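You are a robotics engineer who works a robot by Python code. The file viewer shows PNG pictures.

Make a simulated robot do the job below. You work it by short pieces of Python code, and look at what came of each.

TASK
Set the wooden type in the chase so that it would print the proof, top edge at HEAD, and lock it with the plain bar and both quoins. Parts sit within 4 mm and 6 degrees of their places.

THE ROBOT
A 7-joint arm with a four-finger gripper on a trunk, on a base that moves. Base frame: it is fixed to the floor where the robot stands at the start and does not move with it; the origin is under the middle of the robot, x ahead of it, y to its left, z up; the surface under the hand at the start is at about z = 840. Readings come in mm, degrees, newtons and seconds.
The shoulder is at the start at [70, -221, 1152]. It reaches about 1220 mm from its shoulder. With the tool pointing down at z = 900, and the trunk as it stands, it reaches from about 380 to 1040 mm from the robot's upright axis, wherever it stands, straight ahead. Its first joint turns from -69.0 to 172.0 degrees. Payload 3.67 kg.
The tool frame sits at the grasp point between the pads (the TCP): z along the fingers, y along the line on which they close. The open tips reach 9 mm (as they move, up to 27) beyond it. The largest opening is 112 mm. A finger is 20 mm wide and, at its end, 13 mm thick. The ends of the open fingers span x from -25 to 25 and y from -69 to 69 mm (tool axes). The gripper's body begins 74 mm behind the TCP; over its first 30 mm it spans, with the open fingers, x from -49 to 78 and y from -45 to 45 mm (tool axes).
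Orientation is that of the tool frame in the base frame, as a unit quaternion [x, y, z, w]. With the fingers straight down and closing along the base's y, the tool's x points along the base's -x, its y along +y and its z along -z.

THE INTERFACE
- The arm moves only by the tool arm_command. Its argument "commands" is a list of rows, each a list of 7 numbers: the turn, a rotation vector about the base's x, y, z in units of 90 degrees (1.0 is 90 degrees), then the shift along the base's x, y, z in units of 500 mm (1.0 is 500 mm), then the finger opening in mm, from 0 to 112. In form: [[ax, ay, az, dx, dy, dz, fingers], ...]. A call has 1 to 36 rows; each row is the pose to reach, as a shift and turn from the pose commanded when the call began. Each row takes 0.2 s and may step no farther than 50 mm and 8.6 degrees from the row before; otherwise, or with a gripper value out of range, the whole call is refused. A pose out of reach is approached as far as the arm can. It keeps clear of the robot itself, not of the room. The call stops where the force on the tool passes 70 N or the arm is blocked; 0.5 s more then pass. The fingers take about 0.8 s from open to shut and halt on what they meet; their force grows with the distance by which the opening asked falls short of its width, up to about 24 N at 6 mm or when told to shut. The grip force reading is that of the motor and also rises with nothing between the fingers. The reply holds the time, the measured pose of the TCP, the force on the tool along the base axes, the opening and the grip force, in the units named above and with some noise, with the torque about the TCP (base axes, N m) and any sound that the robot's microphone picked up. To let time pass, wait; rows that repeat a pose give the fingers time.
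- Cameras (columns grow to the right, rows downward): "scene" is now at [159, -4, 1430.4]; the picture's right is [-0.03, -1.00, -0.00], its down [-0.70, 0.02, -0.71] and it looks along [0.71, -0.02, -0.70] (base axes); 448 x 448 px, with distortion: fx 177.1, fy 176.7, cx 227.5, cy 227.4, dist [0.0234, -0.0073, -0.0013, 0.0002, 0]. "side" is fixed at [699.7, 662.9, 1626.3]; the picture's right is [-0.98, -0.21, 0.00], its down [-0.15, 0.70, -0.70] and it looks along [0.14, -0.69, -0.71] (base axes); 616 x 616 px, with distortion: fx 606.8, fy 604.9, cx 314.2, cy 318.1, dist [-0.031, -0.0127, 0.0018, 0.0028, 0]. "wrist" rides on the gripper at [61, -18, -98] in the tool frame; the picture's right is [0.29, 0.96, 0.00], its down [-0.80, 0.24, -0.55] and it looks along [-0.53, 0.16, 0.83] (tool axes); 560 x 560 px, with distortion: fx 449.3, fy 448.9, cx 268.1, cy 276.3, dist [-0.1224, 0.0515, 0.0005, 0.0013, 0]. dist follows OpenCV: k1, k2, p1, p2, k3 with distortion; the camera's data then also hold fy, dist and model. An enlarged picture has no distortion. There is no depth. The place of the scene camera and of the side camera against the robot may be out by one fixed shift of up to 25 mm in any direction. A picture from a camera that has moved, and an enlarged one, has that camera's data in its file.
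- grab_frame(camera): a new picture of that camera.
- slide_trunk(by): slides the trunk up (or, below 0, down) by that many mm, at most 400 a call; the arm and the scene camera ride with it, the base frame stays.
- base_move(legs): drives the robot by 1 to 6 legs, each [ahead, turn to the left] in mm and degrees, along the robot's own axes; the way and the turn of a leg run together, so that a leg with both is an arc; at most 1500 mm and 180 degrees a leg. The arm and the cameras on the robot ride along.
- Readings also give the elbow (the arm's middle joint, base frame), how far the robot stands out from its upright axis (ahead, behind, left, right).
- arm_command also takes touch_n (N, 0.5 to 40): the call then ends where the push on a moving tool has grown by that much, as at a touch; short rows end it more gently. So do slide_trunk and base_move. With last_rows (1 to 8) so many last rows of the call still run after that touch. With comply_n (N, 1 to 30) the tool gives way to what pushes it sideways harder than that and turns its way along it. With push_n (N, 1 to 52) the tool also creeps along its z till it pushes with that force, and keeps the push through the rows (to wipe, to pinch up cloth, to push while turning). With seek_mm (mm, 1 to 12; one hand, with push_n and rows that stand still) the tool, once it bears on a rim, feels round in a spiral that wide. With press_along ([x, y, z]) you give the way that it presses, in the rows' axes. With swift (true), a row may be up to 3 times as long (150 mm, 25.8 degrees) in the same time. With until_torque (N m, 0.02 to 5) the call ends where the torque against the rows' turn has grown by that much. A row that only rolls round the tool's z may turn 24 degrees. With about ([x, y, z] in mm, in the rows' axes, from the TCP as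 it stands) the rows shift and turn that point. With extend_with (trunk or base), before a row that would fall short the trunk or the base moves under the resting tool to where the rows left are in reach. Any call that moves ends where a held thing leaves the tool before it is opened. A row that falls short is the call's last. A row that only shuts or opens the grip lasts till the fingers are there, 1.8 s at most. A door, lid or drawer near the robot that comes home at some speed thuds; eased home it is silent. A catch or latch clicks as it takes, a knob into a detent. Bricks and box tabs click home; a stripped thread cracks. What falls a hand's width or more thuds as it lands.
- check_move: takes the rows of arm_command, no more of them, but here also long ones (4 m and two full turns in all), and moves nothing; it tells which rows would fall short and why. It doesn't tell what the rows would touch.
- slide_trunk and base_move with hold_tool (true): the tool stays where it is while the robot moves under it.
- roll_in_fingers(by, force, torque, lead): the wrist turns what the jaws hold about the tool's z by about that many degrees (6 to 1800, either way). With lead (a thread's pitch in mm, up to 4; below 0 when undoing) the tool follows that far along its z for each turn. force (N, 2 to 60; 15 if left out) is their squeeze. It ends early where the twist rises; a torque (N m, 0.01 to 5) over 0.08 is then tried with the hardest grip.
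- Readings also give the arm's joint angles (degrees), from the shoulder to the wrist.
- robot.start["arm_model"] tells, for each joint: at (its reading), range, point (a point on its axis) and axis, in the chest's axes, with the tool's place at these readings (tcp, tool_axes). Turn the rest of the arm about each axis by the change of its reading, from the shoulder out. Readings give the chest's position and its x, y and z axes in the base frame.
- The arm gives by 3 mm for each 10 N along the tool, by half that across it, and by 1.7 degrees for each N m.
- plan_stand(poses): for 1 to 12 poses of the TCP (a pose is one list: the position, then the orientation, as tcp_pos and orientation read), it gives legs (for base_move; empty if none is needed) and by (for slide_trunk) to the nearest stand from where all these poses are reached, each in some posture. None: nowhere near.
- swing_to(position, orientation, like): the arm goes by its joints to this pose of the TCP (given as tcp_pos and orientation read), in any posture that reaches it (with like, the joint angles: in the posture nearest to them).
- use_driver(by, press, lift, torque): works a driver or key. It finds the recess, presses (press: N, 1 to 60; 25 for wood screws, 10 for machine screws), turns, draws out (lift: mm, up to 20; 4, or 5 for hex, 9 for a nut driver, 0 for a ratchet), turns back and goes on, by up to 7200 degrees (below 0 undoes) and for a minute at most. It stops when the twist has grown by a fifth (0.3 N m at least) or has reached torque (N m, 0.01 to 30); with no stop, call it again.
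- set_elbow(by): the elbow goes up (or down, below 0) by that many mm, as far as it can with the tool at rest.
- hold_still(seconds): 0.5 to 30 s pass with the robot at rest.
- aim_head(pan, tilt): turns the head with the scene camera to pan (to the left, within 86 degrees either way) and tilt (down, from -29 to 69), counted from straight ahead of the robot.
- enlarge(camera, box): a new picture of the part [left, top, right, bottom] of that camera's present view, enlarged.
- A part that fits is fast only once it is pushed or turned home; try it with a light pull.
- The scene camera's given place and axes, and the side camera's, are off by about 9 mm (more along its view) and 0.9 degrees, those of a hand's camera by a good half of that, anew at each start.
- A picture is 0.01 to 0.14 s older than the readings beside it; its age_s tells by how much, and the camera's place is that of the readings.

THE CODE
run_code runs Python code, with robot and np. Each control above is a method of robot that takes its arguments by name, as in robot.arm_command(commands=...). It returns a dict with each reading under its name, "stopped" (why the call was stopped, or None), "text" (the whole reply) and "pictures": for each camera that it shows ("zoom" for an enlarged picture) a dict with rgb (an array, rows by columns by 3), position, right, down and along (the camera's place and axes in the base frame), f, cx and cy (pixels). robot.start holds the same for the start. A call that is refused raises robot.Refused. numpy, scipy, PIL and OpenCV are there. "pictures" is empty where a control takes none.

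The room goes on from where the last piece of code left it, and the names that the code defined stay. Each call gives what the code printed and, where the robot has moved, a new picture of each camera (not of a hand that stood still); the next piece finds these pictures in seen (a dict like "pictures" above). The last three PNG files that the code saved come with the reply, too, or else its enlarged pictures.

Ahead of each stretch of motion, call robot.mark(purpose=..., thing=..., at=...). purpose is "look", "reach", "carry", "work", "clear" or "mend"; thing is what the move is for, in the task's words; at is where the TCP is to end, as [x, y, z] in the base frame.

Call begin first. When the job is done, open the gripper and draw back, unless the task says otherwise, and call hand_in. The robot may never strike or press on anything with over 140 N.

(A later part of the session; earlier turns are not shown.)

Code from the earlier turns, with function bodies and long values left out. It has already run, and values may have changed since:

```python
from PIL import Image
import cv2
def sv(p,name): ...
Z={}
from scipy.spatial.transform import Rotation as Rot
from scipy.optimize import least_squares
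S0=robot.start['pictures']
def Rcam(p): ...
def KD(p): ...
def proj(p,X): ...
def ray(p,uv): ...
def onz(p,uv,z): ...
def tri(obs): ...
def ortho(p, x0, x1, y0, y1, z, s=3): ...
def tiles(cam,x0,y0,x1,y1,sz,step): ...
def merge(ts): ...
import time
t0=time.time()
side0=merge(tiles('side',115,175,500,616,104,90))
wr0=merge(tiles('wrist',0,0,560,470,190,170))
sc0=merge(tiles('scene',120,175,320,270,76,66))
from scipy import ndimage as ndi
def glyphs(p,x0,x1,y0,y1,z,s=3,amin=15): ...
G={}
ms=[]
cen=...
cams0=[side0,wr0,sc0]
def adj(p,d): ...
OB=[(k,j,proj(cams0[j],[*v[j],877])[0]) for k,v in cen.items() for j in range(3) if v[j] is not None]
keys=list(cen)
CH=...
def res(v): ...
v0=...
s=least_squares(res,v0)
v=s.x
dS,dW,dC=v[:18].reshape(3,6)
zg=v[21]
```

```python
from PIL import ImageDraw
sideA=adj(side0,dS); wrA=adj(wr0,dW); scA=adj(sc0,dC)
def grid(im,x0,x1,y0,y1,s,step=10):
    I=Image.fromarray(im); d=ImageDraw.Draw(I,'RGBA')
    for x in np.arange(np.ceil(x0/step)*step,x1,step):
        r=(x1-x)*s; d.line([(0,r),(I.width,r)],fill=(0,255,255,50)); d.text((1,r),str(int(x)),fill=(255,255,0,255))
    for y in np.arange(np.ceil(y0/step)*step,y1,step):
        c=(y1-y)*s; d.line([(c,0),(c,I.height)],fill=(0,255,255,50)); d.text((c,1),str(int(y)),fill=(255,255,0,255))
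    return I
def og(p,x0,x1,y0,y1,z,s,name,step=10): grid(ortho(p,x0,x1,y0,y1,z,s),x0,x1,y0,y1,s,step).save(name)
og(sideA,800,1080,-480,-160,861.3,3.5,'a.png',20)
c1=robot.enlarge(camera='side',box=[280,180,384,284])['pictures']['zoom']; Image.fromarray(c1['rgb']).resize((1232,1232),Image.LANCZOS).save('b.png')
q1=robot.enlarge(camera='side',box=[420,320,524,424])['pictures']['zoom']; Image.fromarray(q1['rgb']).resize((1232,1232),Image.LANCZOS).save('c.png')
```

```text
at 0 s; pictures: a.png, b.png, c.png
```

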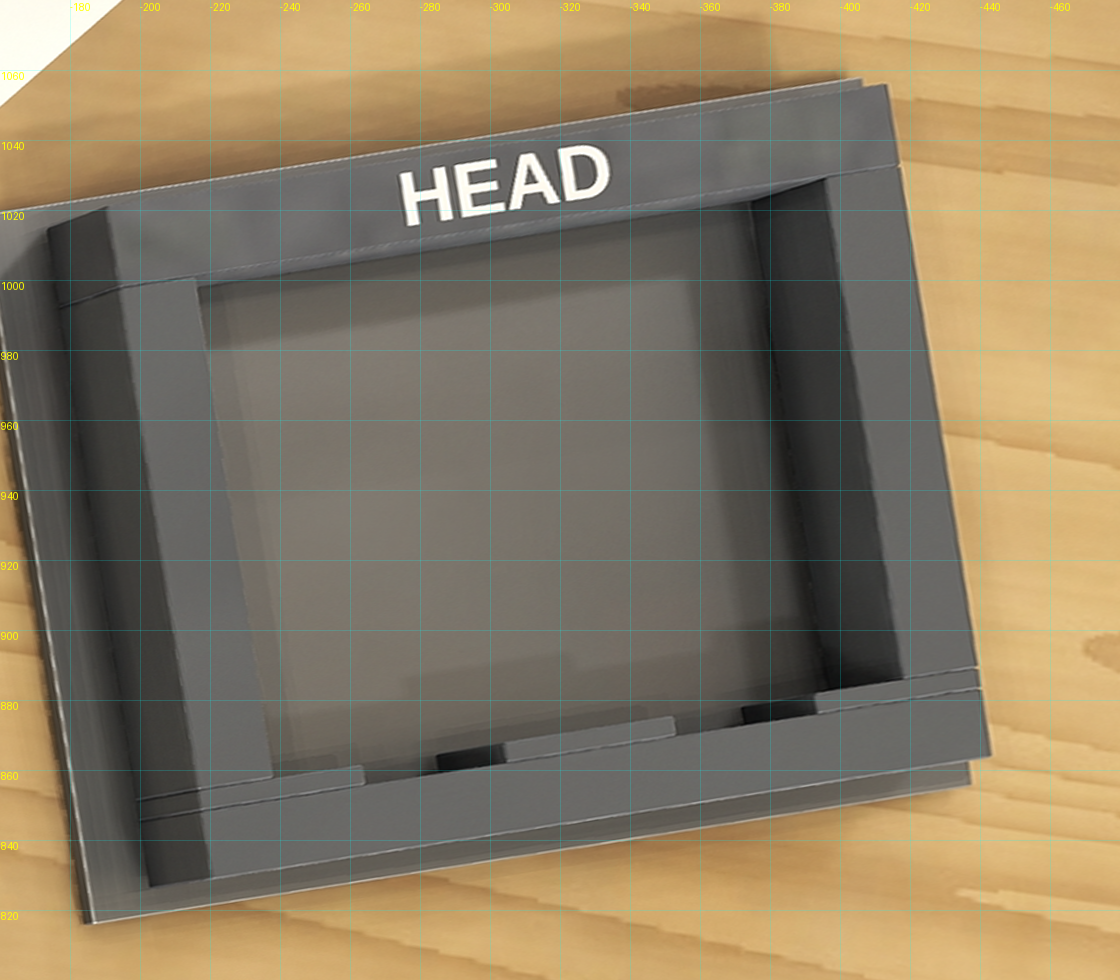

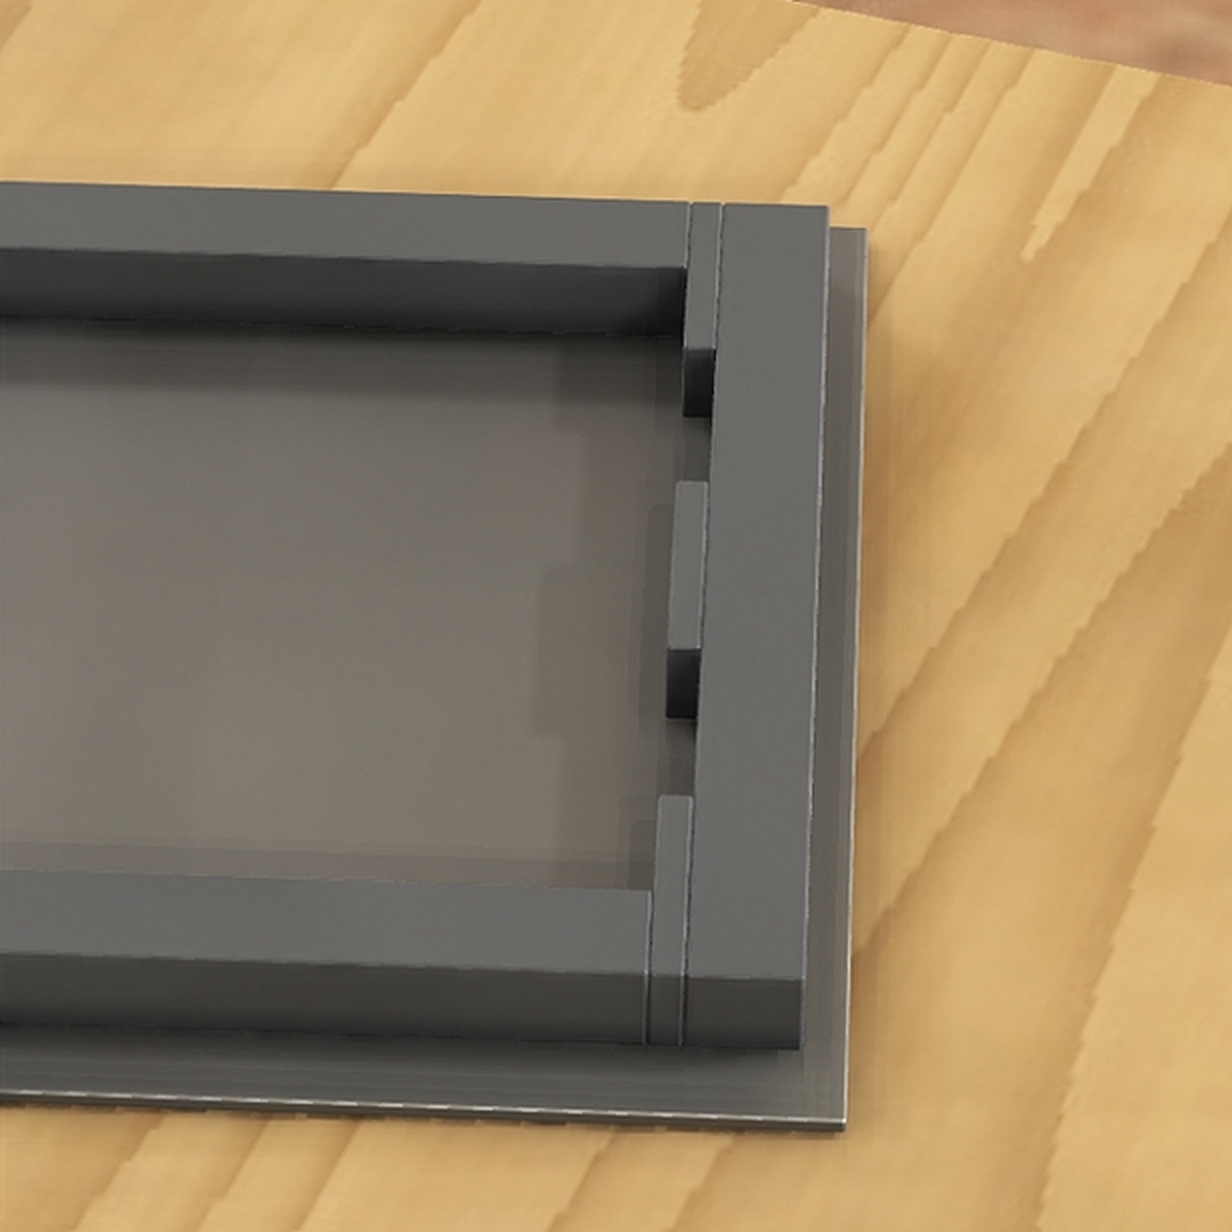

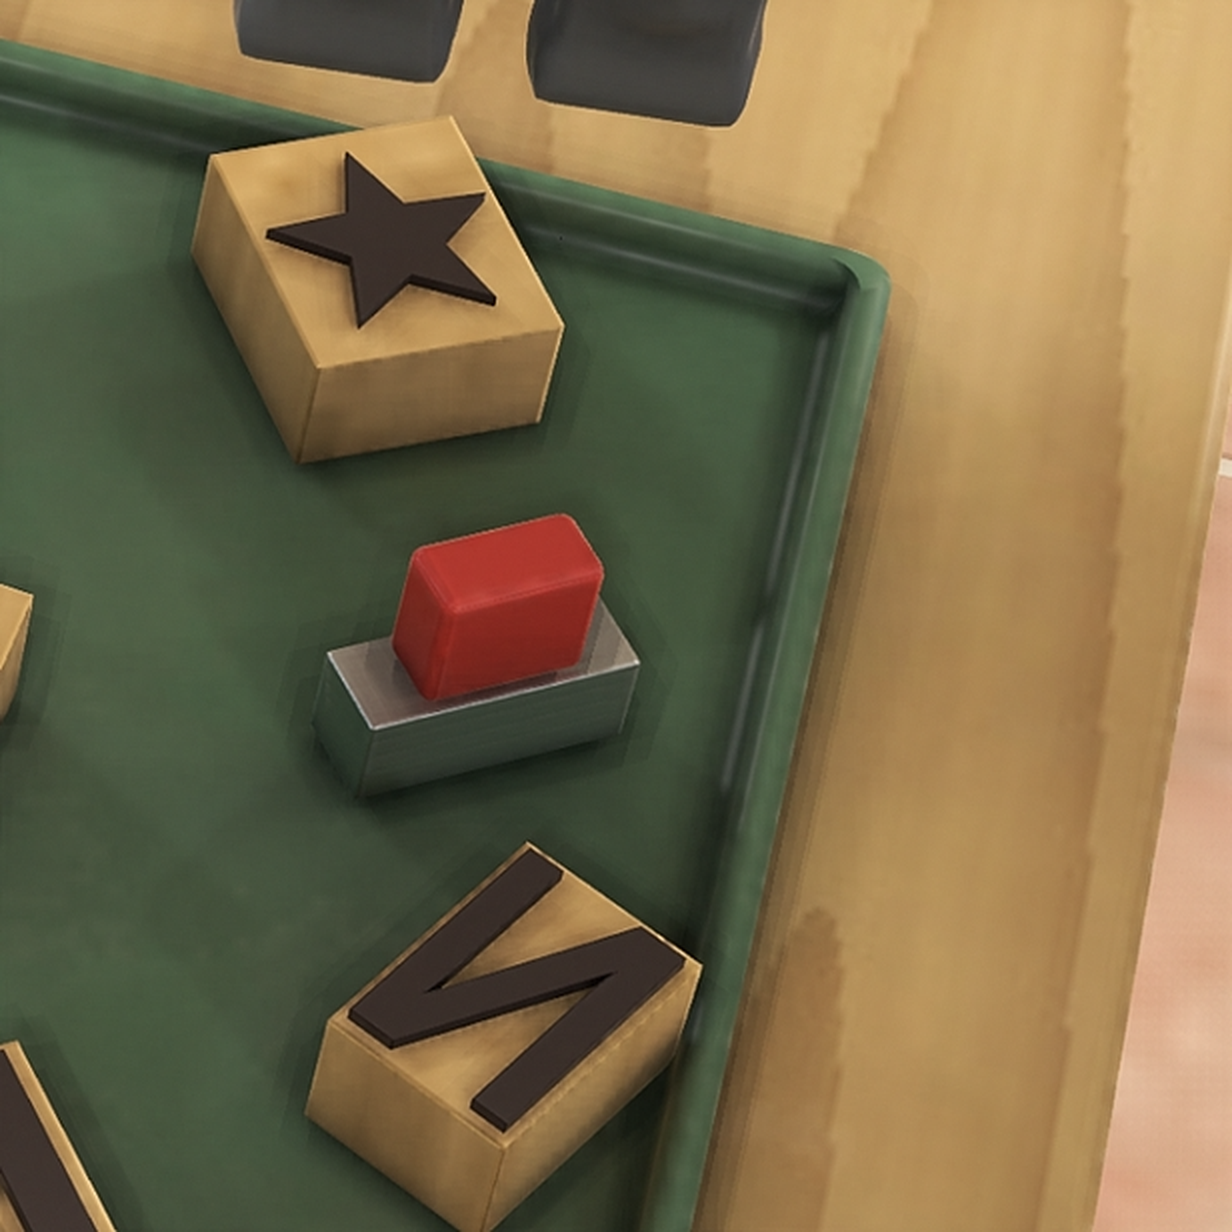

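```python
zt=zg-0.7; zf=zt-22
def box(x,y,a,w,l,z0,z1):
    # a: direction of the letter's top (deg); l along it, w across
    u=np.array([np.cos(np.radians(a)),np.sin(np.radians(a))]); n=np.array([-u[1],u[0]])
    c=[np.array([x,y])+u*l/2*i+n*w/2*j for i,j in [(1,1),(1,-1),(-1,-1),(-1,1)]]
    return np.array([[*k,z1] for k in c]+[[*k,z0] for k in c])
from scipy.spatial import ConvexHull
def feat(p):
    if 'ft' not in p:
        im=p['rgb'].astype(np.float32); p['ft']=cv2.GaussianBlur((im[...,0]-im[...,1])/(im.sum(-1)+40)*3,(0,0),0.8)
    return p['ft']
def edgepts(p,B,rng,n=14):
    uv=proj(p,B); h=ConvexHull(uv).vertices; F=feat(p); out=[]; c=uv.mean(0)
    for i,j in zip(h,np.roll(h,-1)):
        e=uv[j]-uv[i]; L=np.linalg.norm(e)
        if L<8: continue
        nn=np.array([e[1],-e[0]])/L
        if nn@(uv[i]-c)<0: nn=-nn
        for t in np.linspace(.12,.88,int(np.clip(L/6,3,30))):
            q=uv[i]+e*t; s=np.arange(-rng,rng+.01,.25); pts=q+s[:,None]*nn
            f=ndi.map_coordinates(F,[pts[:,1],pts[:,0]],order=1); g=-np.gradient(f)*4
            k=np.argmax(g)
            if 0<k<len(s)-1 and f[max(k-10,0)]>0.02 and f[min(k+12,len(s)-1)]<-0.05: out.append((i,j,pts[k]))
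    return out
def eres(p,B,E):
    uv=proj(p,B); r=[]
    for i,j,q in E:
        e=uv[j]-uv[i]; r.append((e[0]*(q-uv[i])[1]-e[1]*(q-uv[i])[0])/np.linalg.norm(e))
    return np.array(r)*np.linalg.norm(B.mean(0)-p['position'])/p['f']
og(sideA,560,1030,-120,420,zt,2.4,'a.png',20)
```

```text
at 0 s; pictures: a.png
```

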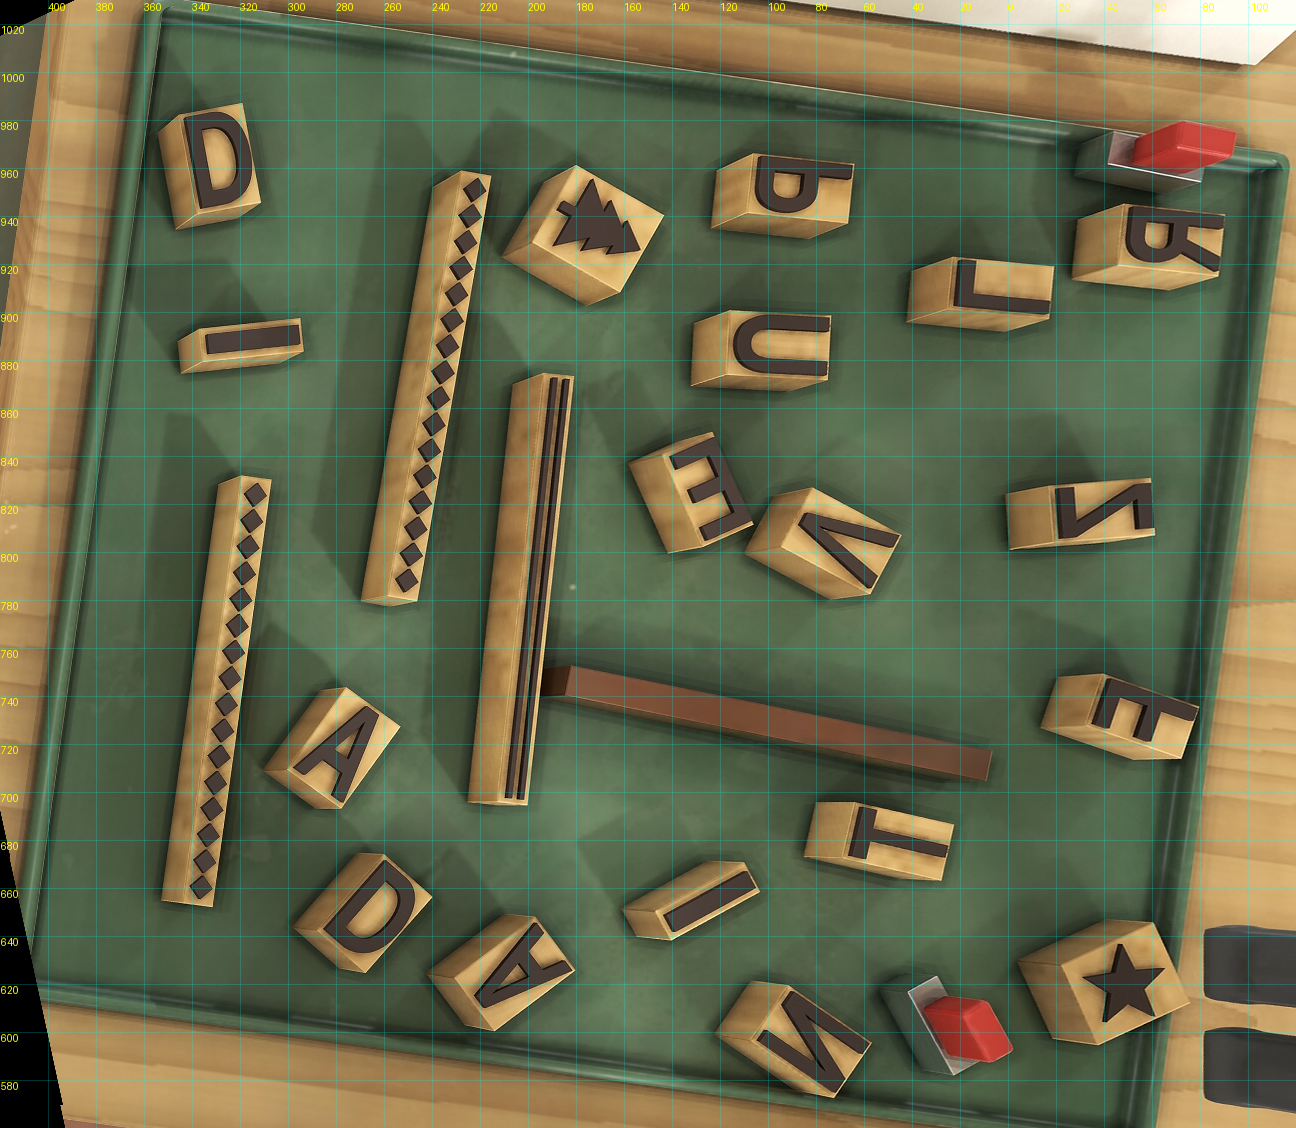

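```python
P0=dict(D1=(964,330,190,28,41),D2=(650,264.5,137.7,28,41),E=(826,123,23,23,41),F=(731,-57,70,22,41),L=(909.5,2,264,22,41),Z=(817,-40,273.6,24,41),N=(597,82,234.8,28,41),
V=(804,69,242.6,28,41),A1=(718,276,-37.4,29,41),A2=(625,204,125.5,29,41),tree=(935,170,239.6,36,41),star=(620,-49,291.6,36,41),I1=(655,124.5,-62.4,13,41),I2=(888.5,315,-84.6,13,41),
R1=(868,236,80.2,180,12),R2=(742,325,82.2,180,12),DR=(784.5,197.5,83.9,180,12),T=(678,44,78,23,41),U=(886,94,268,27,41),P=(951,86,84,25,41),R=(930,-68,84,26,41))
def fitall(P0,cams,zt,zf,rngs=(9,5,3)):
    P={k:np.array(v,float) for k,v in P0.items()}; info={}
    for rng in rngs:
        for k in P:
            v=np.r_[P[k]]; EE=[edgepts(p,box(*v,zf,zt),rng*p['f']/np.linalg.norm(box(*v,zf,zt)[0]-p['position'])/3.5) for p in cams]
            f=lambda u:np.concatenate([eres(p,box(*u,zf,zt),E) for p,E in zip(cams,EE)]+[(u-v)*.02])
            s=least_squares(f,v,loss='soft_l1',f_scale=.15); P[k]=s.x; info[k]=(sum(map(len,EE)),np.median(abs(s.fun)),EE)
    return P,info
for h in (21,22,23,24):
    P1,info=fitall(P0,[sideA],zt,zt-h); print(h,np.mean([i[1] for i in info.values()]),np.round([P1[k][4] for k in list(P1)[:14]],1))
```

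```text
21 0.040445771669269416 [42.4 42.5 42.7 42.7 42.4 42.1 42.5 42.4 42.4 42.4 42.5 42.6 42.4 42.4]
22 0.06519855400591883 [42.3 42.3 42.7 42.  41.7 41.2 41.9 42.  42.1 42.1 42.2 42.  42.  42. ]
23 0.07288863347538131 [42.1 42.  42.7 41.2 40.9 40.3 41.2 41.2 41.9 41.6 41.8 41.4 41.5 41.5]
24 0.07298530467446473 [41.8 41.6 42.7 40.4 40.1 39.5 40.4 40.6 41.4 41.1 41.3 40.3 41.  41.1]
at 0 s; pictures: none, as the robot has not moved
```

```python
for h in (20,20.5,21,21.3,21.6):
    P1,info=fitall(P0,[sideA],zt,zt-h); print(h,np.mean([i[1] for i in info.values()]))
zf=zt-21
P1,info=fitall(P0,[sideA],zt,zf); P2,info2=fitall(P1,[wrA],zt,zf)
for k in P1: print(k,P1[k],info[k][0],round(info[k][1],2),'|',P2[k],info2[k][0],round(info2[k][1],2))
def drawb(p,Bs,name,crop=None,sc=1):
    im=cv2.resize(p['rgb'],None,fx=sc,fy=sc,interpolation=cv2.INTER_CUBIC)
    for B in Bs:
        uv=((proj(p,B)+.5)*sc-.5)*16
        for i,j in [(0,1),(1,2),(2,3),(3,0),(4,5),(5,6),(6,7),(7,4),(0,4),(1,5),(2,6),(3,7)]:
            if max(i,j)<len(uv): cv2.line(im,tuple(map(int,uv[i])),tuple(map(int,uv[j])),(0,255,255) if (i,j)!=(0,1) else (255,0,255),1,cv2.LINE_AA,4)
    if crop: im=im[int(crop[1]*sc):int(crop[3]*sc),int(crop[0]*sc):int(crop[2]*sc)]
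    Image.fromarray(im).save(name)
drawb(sideA,[box(*v,zf,zt) for v in P1.values()],'a.png',(200,600,2400,2450),.65)
```

```text
20 0.050081858646784445
20.5 0.04572378869373013
21 0.040445771669269416
21.3 0.04496474025006097
21.6 0.05407538804113608
D1 [964.   328.22 190.58  27.1   42.43] 110 0.06 | [963.46 327.59 191.    27.61  43.12] 48 0.15
D2 [649.32 263.6  138.58  27.18  42.45] 110 0.04 | [649.21 262.89 138.61  26.98  42.65] 91 0.06
E [826.04 124.94  24.    22.93  42.71] 89 0.06 | [825.72 124.55  24.15  23.57  42.3 ] 61 0.06
F [731.57 -56.26  70.91  23.17  42.71] 76 0.05 | [731.19 -56.21  70.97  23.33  42.55] 42 0.04
L [910.21   2.66 264.27  22.26  42.4 ] 76 0.04 | [909.6    2.35 264.58  22.55  42.98] 67 0.06
Z [817.36 -39.39 274.27  24.39  42.14] 76 0.04 | [816.81 -38.95 274.15  24.43  41.08] 58 0.08
N [595.9   81.7  235.29  28.14  42.52] 91 0.04 | [595.86  81.45 235.43  28.55  42.56] 88 0.01
V [804.72  69.2  241.76  28.1   42.43] 90 0.04 | [804.37  69.05 241.77  28.36  42.63] 74 0.04
A1 [718.37 276.59 -35.94  28.1   42.41] 112 0.02 | [718.23 275.98 -35.8   28.47  42.85] 71 0.08
A2 [624.13 205.23 127.02  28.13  42.38] 105 0.04 | [624.07 204.75 126.75  28.28  42.55] 98 0.05
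tree [934.82 170.54 240.21  37.13  42.5 ] 108 0.04 | [934.36 170.21 240.09  37.36  42.87] 64 0.06
star [619.97 -49.52 294.62  37.21  42.6 ] 82 0.04 | [619.91 -49.45 294.84  37.26  42.7 ] 81 0.07
I1 [654.33 124.88 -61.24  14.24  42.42] 80 0.0 | [654.27 124.4  -61.25  14.21  42.76] 76 0.03
I2 [888.38 315.07 -84.1   14.21  42.35] 91 0.05 | [887.88 314.4  -83.99  14.72  42.48] 45 0.06
R1 [869.3  236.76  80.11 180.22  12.94] 90 0.05 | [868.82 236.24  80.18 180.02  13.13] 81 0.05
R2 [741.94 325.24  82.19 180.26  12.93] 87 0.02 | [741.79 324.44  82.21 180.04  13.09] 21 0.03
DR [784.54 196.6   83.83 180.17  12.92] 85 0.05 | [784.18 196.14  83.84 179.85  13.15] 83 0.04
T [679.47  45.51  77.    24.33  42.38] 85 0.03 | [679.24  45.1   77.28  24.49  42.87] 88 0.04
U [886.28  95.3  266.78  27.11  42.48] 90 0.04 | [885.77  94.89 266.92  27.16  42.78] 64 0.08
P [951.66  86.14  83.75  25.09  42.49] 86 0.04 | [951.32  85.73  84.16  25.86  42.79] 60 0.07
R [930.09 -68.19  83.66  26.25  42.46] 75 0.04 | [929.82 -67.24  84.08  27.33  40.5 ] 36 0.05
at 0 s; pictures: a.png
```

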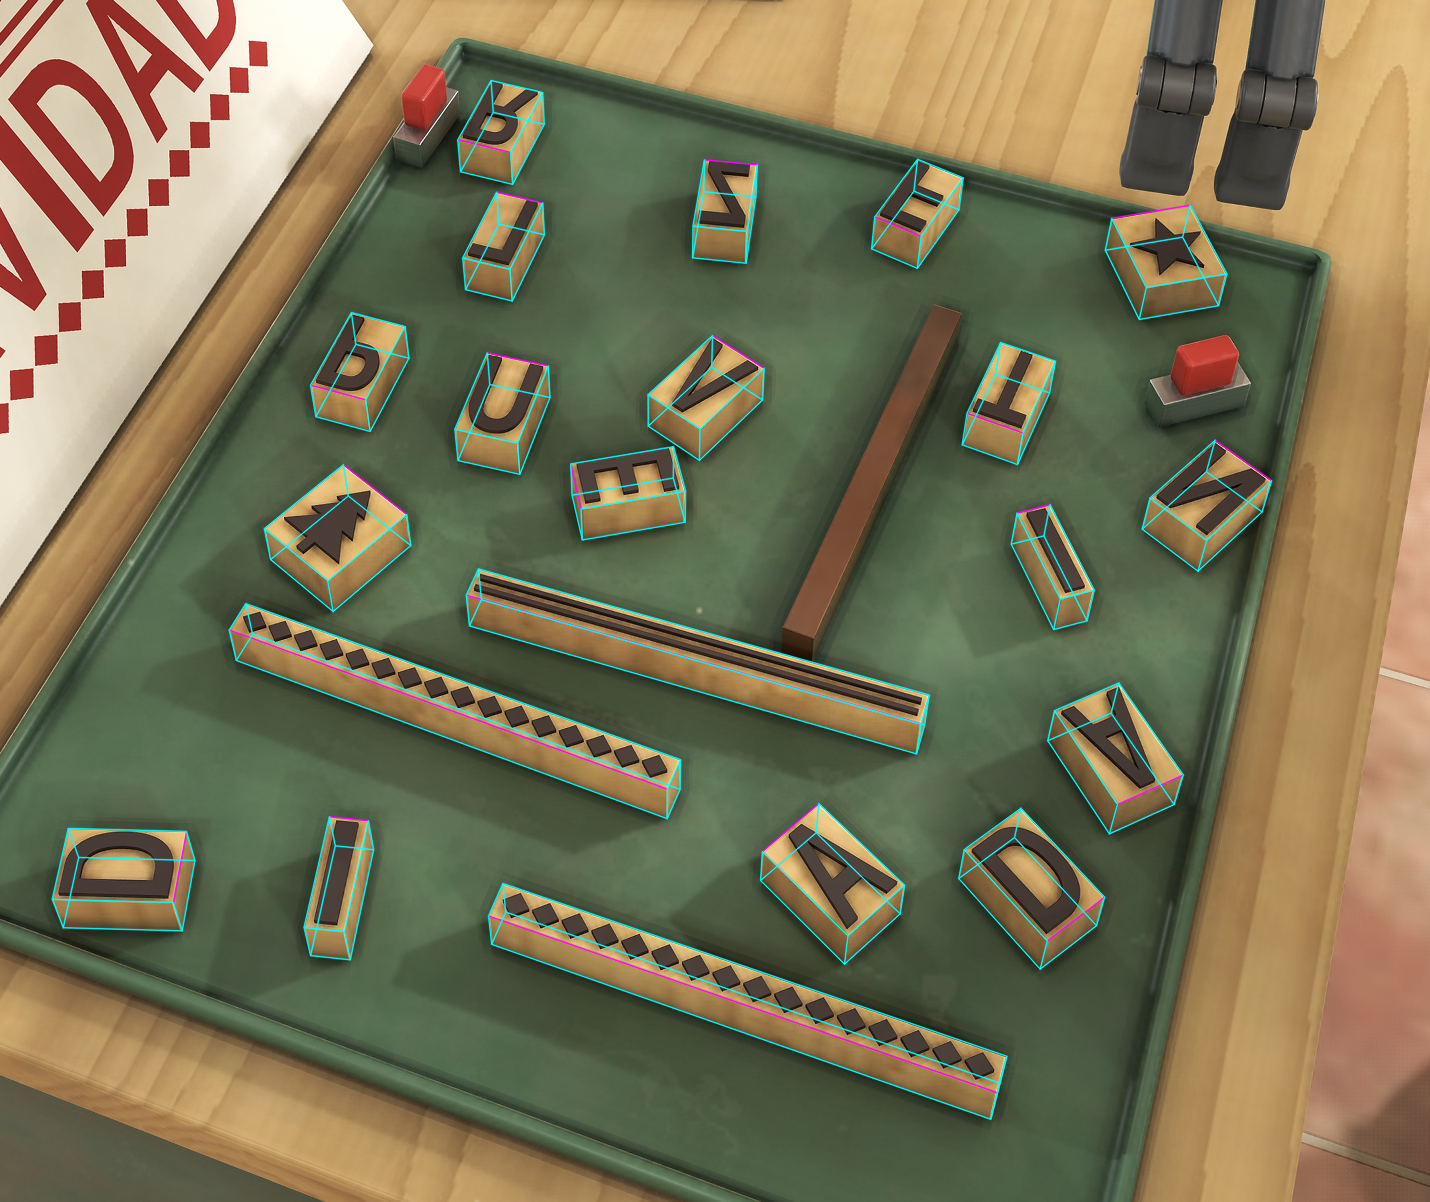

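```python
def cropat(p,X,half,sc,name=None,marks=None):
    c=proj(p,X)[0]; x0,y0=int(c[0]-half),int(c[1]-half)
    q={k:p[k] for k in ('position','right','down','along')}
    M=np.array([[sc,0,-x0*sc],[0,sc,-y0*sc]],float)
    q['rgb']=cv2.warpAffine(p['rgb'],M,(int(2*half*sc),int(2*half*sc)),flags=cv2.INTER_CUBIC)
    q.update(f=p['f']*sc,cx=(p['cx']-x0)*sc,cy=(p['cy']-y0)*sc)
    if 'fy' in p: q['fy']=p['fy']*sc; q['dist']=p['dist']
    if name: sv(q,name)
    return q
qa=cropat(sideA,[965,-60,860],130,4,'a.png'); qb=cropat(sideA,[745,175,855],100,4,'b.png')
qc=cropat(wrA,[603,30,860],110,4,'c.png')
q1A=adj(q1,dS); c1A=adj(c1,dS)
def vh(p,top,bot,zb=None,ztop=None):
    if zb is not None:
        X=onz(p,bot,zb)[0]; f=lambda z:proj(p,[X[0],X[1],z[0]])[0]-top; s=least_squares(f,[zb+15]); return X,s.x[0]-zb,s.fun
    X=onz(p,top,ztop)[0]; f=lambda z:proj(p,[X[0],X[1],z[0]])[0]-bot; s=least_squares(f,[ztop-15]); return X,ztop-s.x[0],s.fun
h2=lambda u:(np.array(u,float)+.5)/2-.5
print(zf)
print('quoin',vh(q1A,h2((373,728)),h2((360,797)),zf),vh(q1A,h2((640,662)),h2((621,734)),zf),vh(q1A,h2((329,653)),h2((314,724)),zf))
print('star',vh(q1A,h2((318,367)),h2((299,463)),zf))
print('chase',vh(c1A,h2((805,978)),h2((800,1050)),ztop=861.3),vh(c1A,h2((683,349)),h2((682,416)),ztop=861.3),vh(c1A,h2((667,649)),h2((666,718)),ztop=861.3))
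```

```text
846.306435734713
quoin (array([615.4 ,  36.32, 846.31]), np.float64(14.698774338919634), array([1.86, 0.46])) (array([580.97,  17.71, 846.31]), np.float64(15.42026369022551), array([0.67, 0.19])) (array([622.33,  24.76, 846.31]), np.float64(15.206213137226996), array([0.82, 0.19]))
star (array([627.41, -22.86, 846.31]), np.float64(20.358960278087466), array([1.2 , 0.27]))
chase (array([ 828.61, -220.72,  861.3 ]), np.float64(15.54109461209157), array([0.89, 0.04])) (array([ 881.63, -392.22,  861.3 ]), np.float64(14.778786359535161), array([-0.39, -0.01])) (array([ 867.59, -303.39,  861.3 ]), np.float64(15.02276112213633), array([-0.39, -0.01]))
at 0 s; pictures: a.png, b.png, c.png
```

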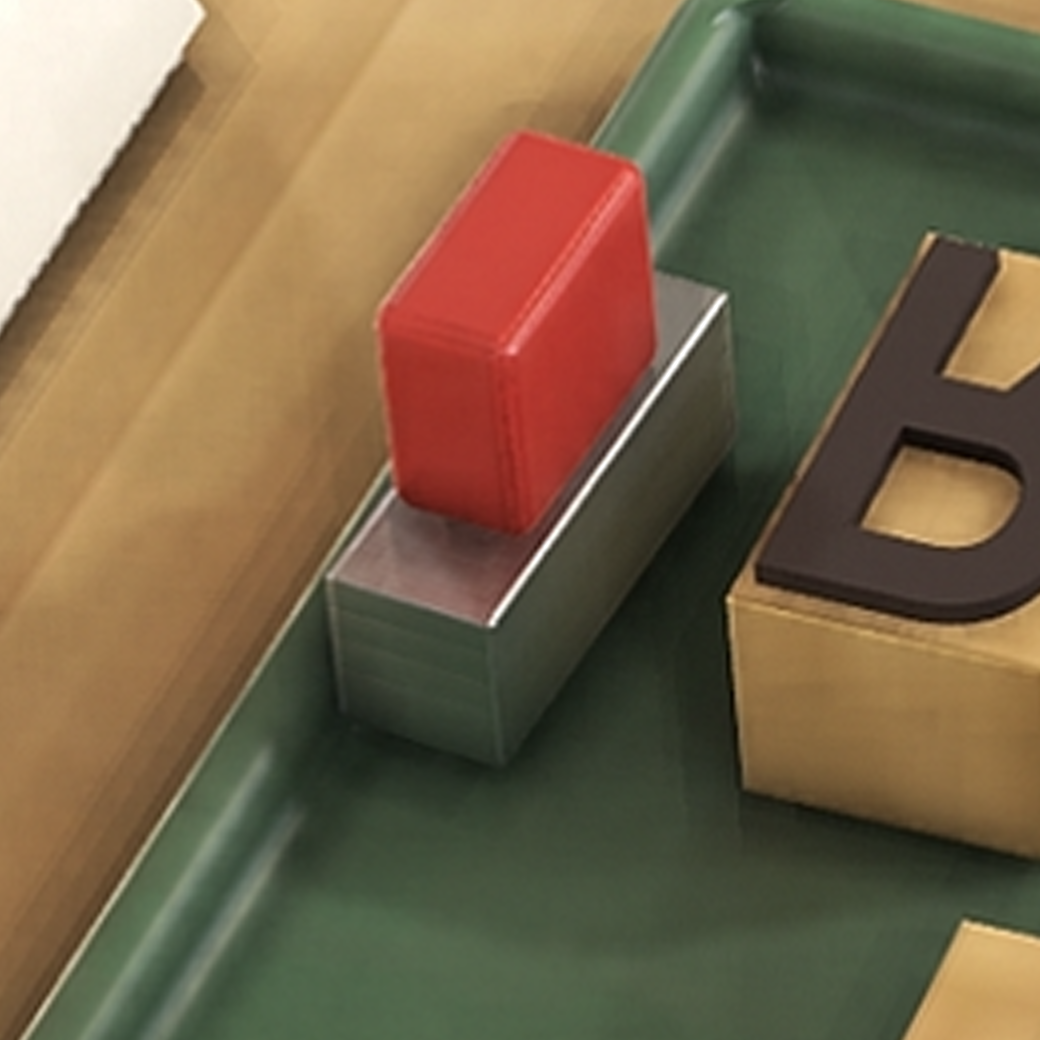

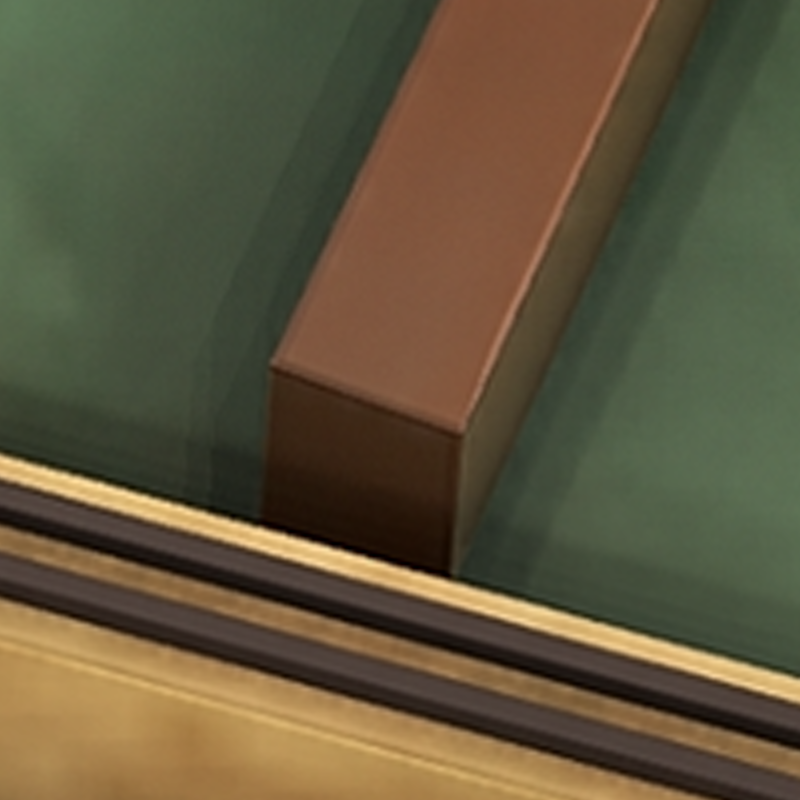

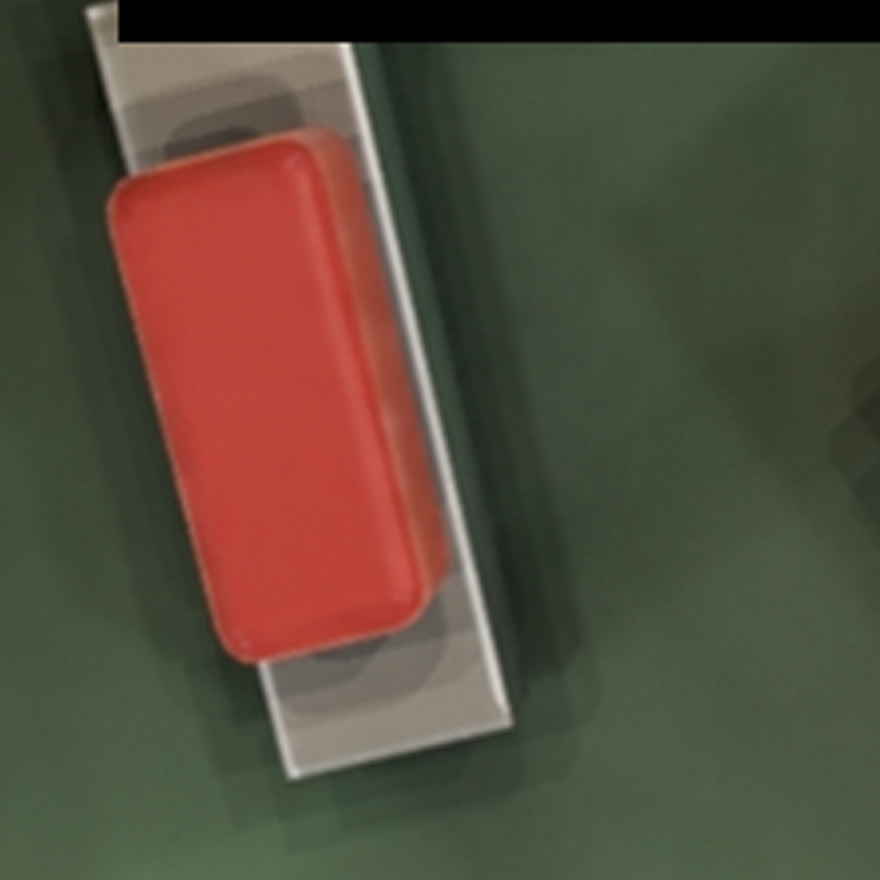

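```python
zq=zf+15.2
def rect(P):
    P=np.array(P); print(np.round(P,1).tolist(),'sides',np.round(np.linalg.norm(P-np.roll(P,-1,0),axis=1),1),'dirs',np.round([np.degrees(np.arctan2(*(b-a)[1::-1])) for a,b in zip(P,np.roll(P,-1,0))],1))
rect(onz(q1A,h2([(329,653),(373,728),(640,662)]),zq))
rect(onz(qc,[(85,8),(290,780),(514,723)],zq))
rect(onz(qa,[(328,577),(493,626),(728,292)],zq))
print(vh(qa,(512,352),(522,533),zq))
print(tri([(q1A,h2((508,560))),(qc,(268,395))]))
rect(onz(qc,[(103,188),(230,672),(436,615),(312,130)],zq+18))
rect(onz(qa,[(378,318),(512,352),(643,160),(518,128)],zq+18))
for h in (18,19,20,21):
    Pb,ib=fitall(dict(bar=(729,95,-11.6,180,13)),[sideA,wrA],zf+h,zf); print(h,Pb,ib['bar'][:2])
print('bar',tri([(qb,(463,433)),(wrA,proj(wrA,onz(Z['w3'],(392,99),zf+20))[0])]))
# chase frame
og(sideA,800,1080,-480,-160,861.3,3.5,'a.png',1000)
px=lambda c,r:np.array([1080-(r+.5)/3.5,-160-(c+.5)/3.5])
rect([px(195,278),px(826,177),px(904,678),px(273,777)])
rect([px(362,765),px(504,743),px(506,763),px(365,784)]); rect([px(673,716),px(814,693),px(817,713),px(676,736)])
sS=adj(S0['side'],dS); sC=adj(S0['scene'],dC)
print('table front',onz(sC,[(112,264),(240,276),(363,287)],842)); 
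print('card',onz(adj(Z['proof'],dS),[(240,598),(462,272)],842), tri([(adj(Z['proof'],dS),(291,25)),(adj(Z['s3'],dC),(416,85))]))
```

```text
[[622.6, 24.7, 861.5], [615.9, 36.7, 861.5], [581.1, 17.5, 861.5]] sides [13.7 39.8 42.1] dirs [ 118.9 -151.1    9.9]
[[587.9, 5.9, 861.5], [623.1, 25.3, 861.5], [616.1, 37.6, 861.5]] sides [40.2 14.1 42.4] dirs [  29.   119.5 -131.6]
[[977.3, -49.8, 861.5], [963.6, -47.3, 861.5], [956.0, -86.6, 861.5]] sides [14.  40.  42.5] dirs [ 169.7 -100.8   60. ]
(array([964.22, -57.47, 861.51]), np.float64(18.933290021802236), array([-7.97,  0.79]))
(array([601.76,  21.59, 882.3 ]), [0.36195583821709276, 0.36195583821708355])
[[594.7, 10.8, 879.5], [615.7, 22.3, 879.5], [609.5, 32.8, 879.5], [588.8, 21.1, 879.5]] sides [23.9 12.2 23.8 11.8] dirs [  28.6  120.4 -150.4  -60.1]
[[975.0, -60.1, 879.5], [964.0, -58.6, 879.5], [960.1, -81.2, 879.5], [970.5, -82.7, 879.5]] sides [11.1 22.9 10.5 23.1] dirs [172.3 -99.7  -8.2  78.9]
18 {'bar': array([728.94,  93.44, -11.49, 180.15,  12.7 ])} (155, np.float64(0.056910686387047646))
19 {'bar': array([728.79,  93.4 , -11.53, 179.79,  12.44])} (154, np.float64(0.10296704274078178))
20 {'bar': array([728.63,  93.19, -11.52, 179.36,  12.22])} (142, np.float64(0.12318597777268513))
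21 {'bar': array([728.51,  92.94, -11.46, 178.88,  12.12])} (123, np.float64(0.07545898689828143))
bar (array([744.71, 181.01, 866.47]), [5.010654139747517, 5.0106541397474835])
[[1000.4, -215.9], [1029.3, -396.1], [886.1, -418.4], [857.9, -238.1]] sides [182.6 144.9 182.5 144.3] dirs [ -80.9 -171.2   98.9    8.9]
[[861.3, -263.6], [867.6, -304.1], [861.9, -304.7], [855.9, -264.4]] sides [41.1  5.7 40.7  5.5] dirs [ -81.2 -174.3   98.5    9. ]
[[875.3, -352.4], [881.9, -392.7], [876.1, -393.6], [869.6, -353.3]] sides [40.8  5.8 40.8  5.8] dirs [ -80.7 -171.5   99.3    8.5]
table front [[ 568.87  436.63  842.  ]
 [ 495.93  -49.52  842.  ]
 [ 437.16 -471.26  842.  ]]
card [[1073.14  289.75  842.  ]
 [1012.14 -124.83  842.  ]] (array([1159.18, -143.72, 1107.  ]), [0.2265971249146832, 0.2265971249142508])
at 0 s; pictures: a.png
```

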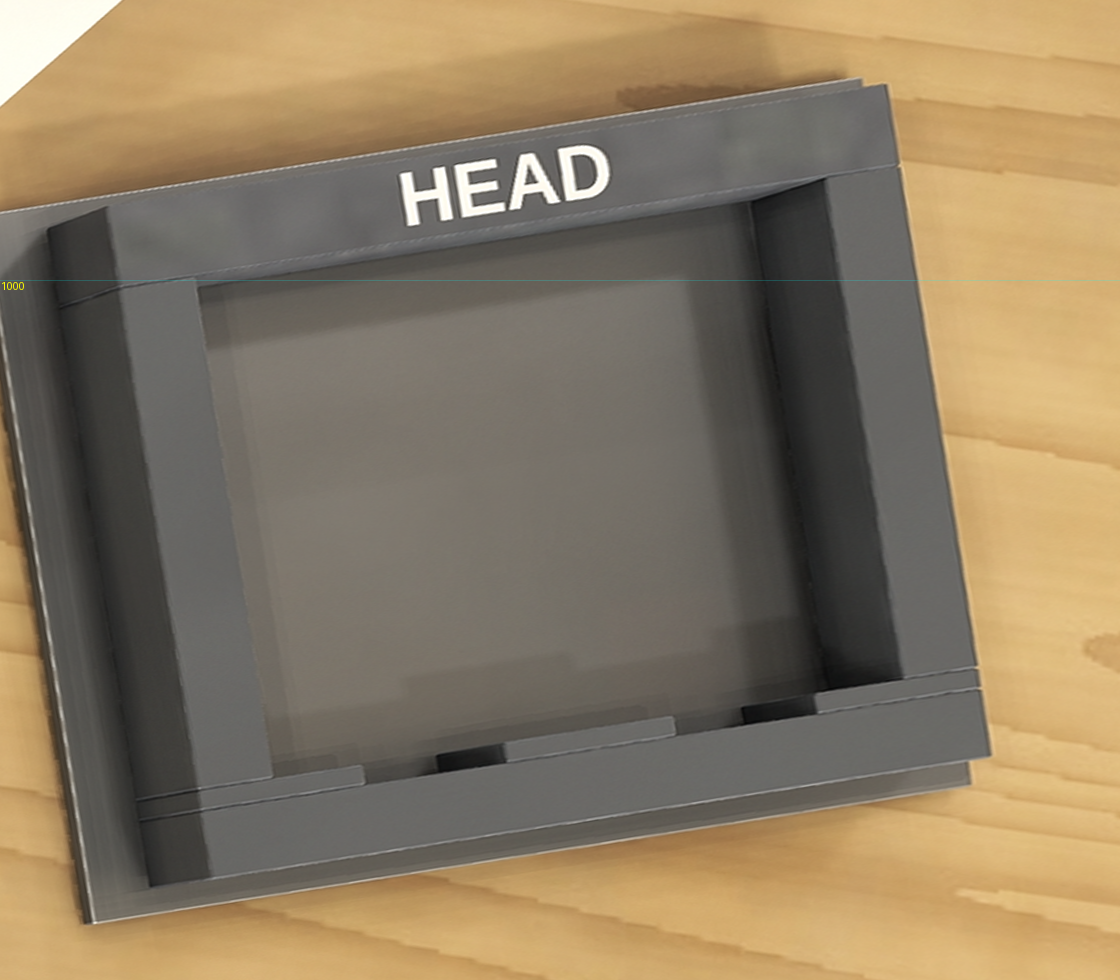

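```python
AM=robot.start['arm_model']; q0=np.array(AM['at']); AP=np.array(AM['point']); AX=np.array(AM['axis']); AX/=np.linalg.norm(AX,axis=1)[:,None]; RG=np.array(AM['range'])
def fk(q,full=False):
    R=np.eye(3); t=np.zeros(3); pts=[]; ax=[]
    for i in range(7):
        pts.append(R@AP[i]+t); ax.append(R@AX[i])
        Ri=Rot.from_rotvec(AX[i]*np.radians(q[i]-q0[i])).as_matrix(); t=R@(AP[i]-Ri@AP[i])+t; R=R@Ri
    p=R@np.array(AM['tcp'])+t; M=R@np.array(AM['tool_axes']).T
    return (p,M,np.array(pts),np.array(ax)) if full else (p,M)
Rdown=np.diag([-1.,1,-1])
def Rz(a): return Rot.from_euler('z',a,degrees=True).as_matrix()
def quat(psi): return Rot.from_matrix(Rz(psi)@Rdown).as_quat()
def ik(q,p,M):
    q=q.copy()
    for it in range(30):
        pp,MM,pts,ax=fk(q,True); e=np.r_[(p-pp)/300,Rot.from_matrix(M@MM.T).as_rotvec()]
        if np.linalg.norm(e)<1e-3: break
        J=np.r_[np.cross(ax,pp-pts).T/300,ax.T]; q+=np.degrees(J.T@np.linalg.solve(J@J.T+1e-3*np.eye(6),e))
    return q,np.linalg.norm(e)
def track(base,tgt):
    bx,by,bh=base; p=Rz(-bh)@(np.array(tgt[:3])-[bx,by,1152.7]); q=q0.copy(); ps=np.array(AM['tcp'])
    for t in np.linspace(0,1,25)[1:]: q,e=ik(q,ps+(p-ps)*t,Rz((tgt[3]-bh)*t)@Rdown)
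    return q,e
TG=dict(R1=(869,237,885,-9.9),R2=(742,325,885,-7.8),bar=(729,93,885,-101),D1=(964,328,885,-169),D2=(649,264,885,-41),F=(731,-56,885,71),N=(596,82,885,55),star=(620,-50,885,-65),tree=(935,170,885,-120),L=(910,3,885,-96),
 q1=(602,21,895,29),q2=(967,-68,895,79),q2b=(967,-68,895,-101),c1=(995,-380,890,9),c2=(930,-240,890,9),c3=(1008,-305,885,-81),c4=(1008,-305,885,99),c5=(930,-380,885,-171))
print('cabinet foot',onz(sC,[(168,329),(297,342)],0))
for base in [(100,0,0),(130,0,0),(120,10,10)]:
    print(base)
    for k,t in TG.items():
        q,e=track(base,t); print('  ',k,np.round(q),round(e,3),'margin',round(np.min(np.minimum(q-RG[:,0],RG[:,1]-q))))
print(robot.plan_stand(poses=[[*t[:3],*quat(t[3])] for t in list(TG.values())[:10]+[TG['c1'],TG['c3']]]))
```

```text
cabinet foot [[ 582.34  418.41    0.  ]
 [ 464.1  -483.41    0.  ]]
(100, 0, 0)
   R1 [ 105.   -2.   62.   75.  113.   68. -101.] 0.001 margin 21
   R2 [108.  -9.  64.  84. 113.  65. -89.] 0.001 margin 14
   bar [124.   6.  46. 109. 119.  47.  -2.] 0.0 margin 29
   D1 [104. -24.  39.  39. 145.  70.  35.] 0.0 margin -1
   D2 [117.  -6.  59. 103. 114.  55. -46.] 0.0 margin 17
   F [ 108.   34.   63.  117.   96.   69. -173.] 0.0 margin -1
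   N [ 111.   18.   64.  125.   96.   64. -133.] 0.001 margin 19
   star [125.  26.  46. 131. 100.  51. -26.] 0.001 margin 13
   tree [112.  -4.  46.  70. 131.  60.  -6.] 0.001 margin 19
   L [115.  14.  47.  87. 120.  58. -29.] 0.0 margin 37
   q1 [ 114.   24.   61.  129.   97.   62. -112.] 0.001 margin 15
   q2 [ 101.   25.   68.   80.  103.   75. -207.] 0.001 margin -35
   q2b [113.  18.  46.  80. 122.  62. -33.] 0.001 margin 41
   c1 [ 105.   43.   58.   74.  107.   73. -163.] 0.0 margin 9
   c2 [ 108.   39.   58.   90.  105.   70. -145.] 0.0 margin 27
   c3 [110.  34.  48.  74. 116.  67. -71.] 0.0 margin 48
   c4 [ 100.   39.   67.   74.  102.   77. -247.] 0.0 margin -75
   c5 [122.  38.  29.  87. 123.  57.  16.] 0.0 margin 41
(130, 0, 0)
   R1 [106.  -1.  62.  80. 113.  67. -98.] 0.0 margin 22
   R2 [110.  -9.  64.  88. 113.  63. -85.] 0.001 margin 14
   bar [125.   6.  46. 113. 118.  45.   1.] 0.001 margin 29
   D1 [109. -23.  39.  48. 146.  66.  38.] 0.0 margin 0
   D2 [119.  -7.  60. 106. 114.  53. -43.] 0.0 margin 16
   F [ 109.   35.   62.  121.   95.   68. -170.] 0.0 margin 2
   N [ 111.   17.   65.  129.   95.   63. -129.] 0.001 margin 15
   star [126.  25.  46. 134.  98.  50. -22.] 0.0 margin 10
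   tree [114.  -3.  46.  76. 131.  58.  -3.] 0.001 margin 20
   L [116.  15.  46.  92. 119.  56. -26.] 0.0 margin 38
   q1 [ 115.   24.   61.  133.   96.   61. -108.] 0.001 margin 11
   q2 [ 102.   27.   68.   86.  102.   74. -204.] 0.001 margin -32
   q2b [115.  19.  46.  86. 121.  60. -30.] 0.001 margin 42
   c1 [ 107.   46.   57.   80.  106.   72. -160.] 0.0 margin 12
   c2 [ 110.   42.   57.   95.  104.   70. -143.] 0.0 margin 29
   c3 [112.  36.  47.  80. 114.  66. -67.] 0.0 margin 49
   c4 [ 101.   42.   67.   80.  101.   76. -244.] 0.0 margin -72
   c5 [125.  40.  28.  92. 121.  56.  19.] 0.0 margin 43
(120, 10, 10)
   R1 [108.  12.  59.  87. 111.  65. -94.] 0.0 margin 35
   R2 [111.   3.  60.  94. 111.  62. -82.] 0.0 margin 26
   bar [127.  17.  40. 118. 113.  45.   5.] 0.001 margin 26
   D1 [112. -10.  36.  59. 145.  61.  41.] 0.0 margin 13
   D2 [119.   4.  55. 111. 111.  52. -39.] 0.0 margin 27
   F [ 112.   48.   58.  125.   93.   69. -169.] 0.001 margin 3
   N [ 113.   29.   60.  133.   93.   63. -126.] 0.001 margin 11
   star [128.  39.  40. 139.  94.  53. -19.] 0.0 margin 5
   tree [116.   9.  42.  83. 128.  56.   0.] 0.001 margin 32
   L [119.  28.  42.  98. 116.  56. -23.] 0.001 margin 46
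   q1 [ 117.   36.   56.  137.   93.   63. -105.] 0.001 margin 7
   q2 [ 105.   41.   64.   91.  101.   74. -203.] 0.0 margin -31
   q2b [118.  32.  41.  91. 117.  60. -28.] 0.001 margin 47
   c1 [ 112.   60.   53.   84.  103.   73. -160.] 0.0 margin 12
   c2 [ 114.   56.   52.   99.  101.   71. -142.] 0.0 margin 30
   c3 [116.  50.  43.  85. 111.  67. -66.] 0.0 margin 48
   c4 [ 105.   56.   62.   84.  100.   76. -244.] 0.0 margin -72
   c5 [132.  55.  23.  95. 113.  60.  21.] 0.0 margin 38
{'stopped': None, 'text': 'legs: [[0.0, 26.6], [167.7, 0.0], [0.0, -26.6]]\nby: 0.0', 'legs': [[0.0, 26.6], [167.7, 0.0], [0.0, -26.6]], 'by': 0.0, 'pictures': {}}
at 0 s; pictures: scene, wrist, side
```

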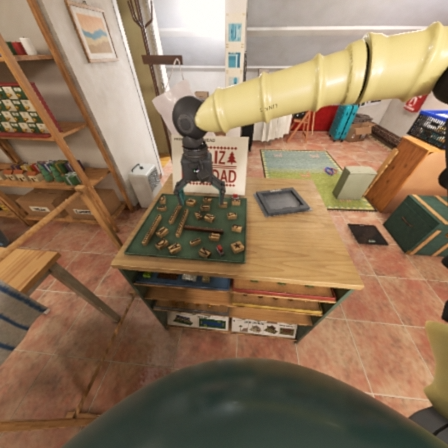

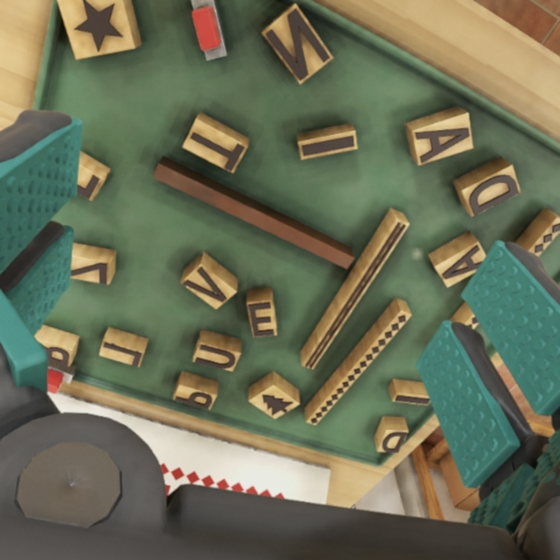

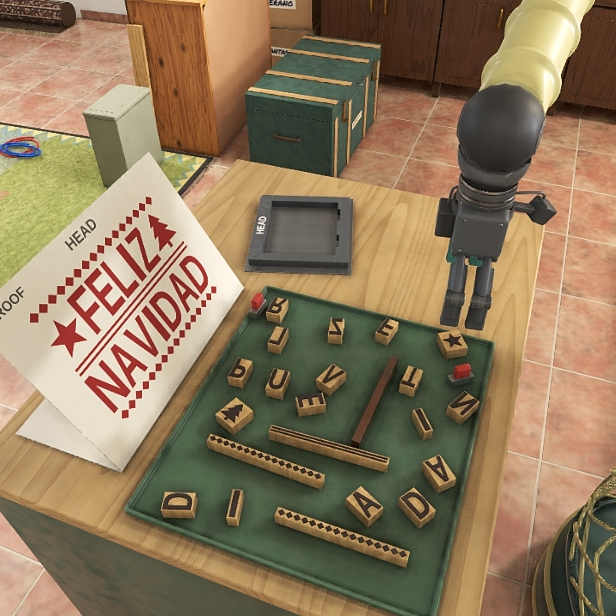

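```python
LOG=[]
def rd(r): return {k:r[k] for k in ('time','tcp_pos','orientation','contact_force','ft_torque','finger_gap','finger_force','joint angles','stopped') if k in r}
def pose(r): return np.array(r['tcp_pos'],float),Rot.from_quat(r['orientation']).as_matrix()
def yaw(M): N=M@Rdown.T; return np.degrees(np.arctan2(N[1,0]-N[0,1],N[0,0]+N[1,1]))
def show(r):
    p,M=pose(r); t=M[:,2]
    print('t',r['time'],'pos',p,'yaw %.2f'%yaw(M),'lean',np.round(np.degrees(t[:2]),2),'F',r['contact_force'],'T',r['ft_torque'],'gap',r['finger_gap'],'ff',r['finger_force'],'q',r['joint angles'],'STOP:' ,r['stopped'])
robot.mark(purpose='reach',thing='diamond rule',at=[726,168,1092])
r=robot.base_move(legs=[[110,8]]); print(r['text']); R0=r
```

```text
time: 1.7
tcp_pos: [722.4, 169.6, 1094.1]
orientation: [-0.072, 0.997, -0.001, 0.0]
contact_force: [-0.1, -0.3, -0.1]
ft_torque: [-0.01, -0.03, 0.0]
finger_gap: 112.1
finger_force: 0.1
joint angles: [124.0, 21.0, 69.3, 107.0, 118.9, 75.3, -103.7]
elbow: [646.5, -295.1, 1417.3]
trunk travel left (down, up): [-600.0, 240.0]
robot x, y, heading: [107.6, 10.6, 8.4]
stands out: [684.0, 280.0, 300.0, 459.0]
chest position: [108.0, 7.4, 1152.8]
chest axes: [[0.9896, 0.1442, 0.0005], [-0.1442, 0.9896, 0.0004], [-0.0004, -0.0005, 1.0]]
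head pan, tilt: [-1.9, 44.4]
at 2 s; pictures: scene, wrist, side
```

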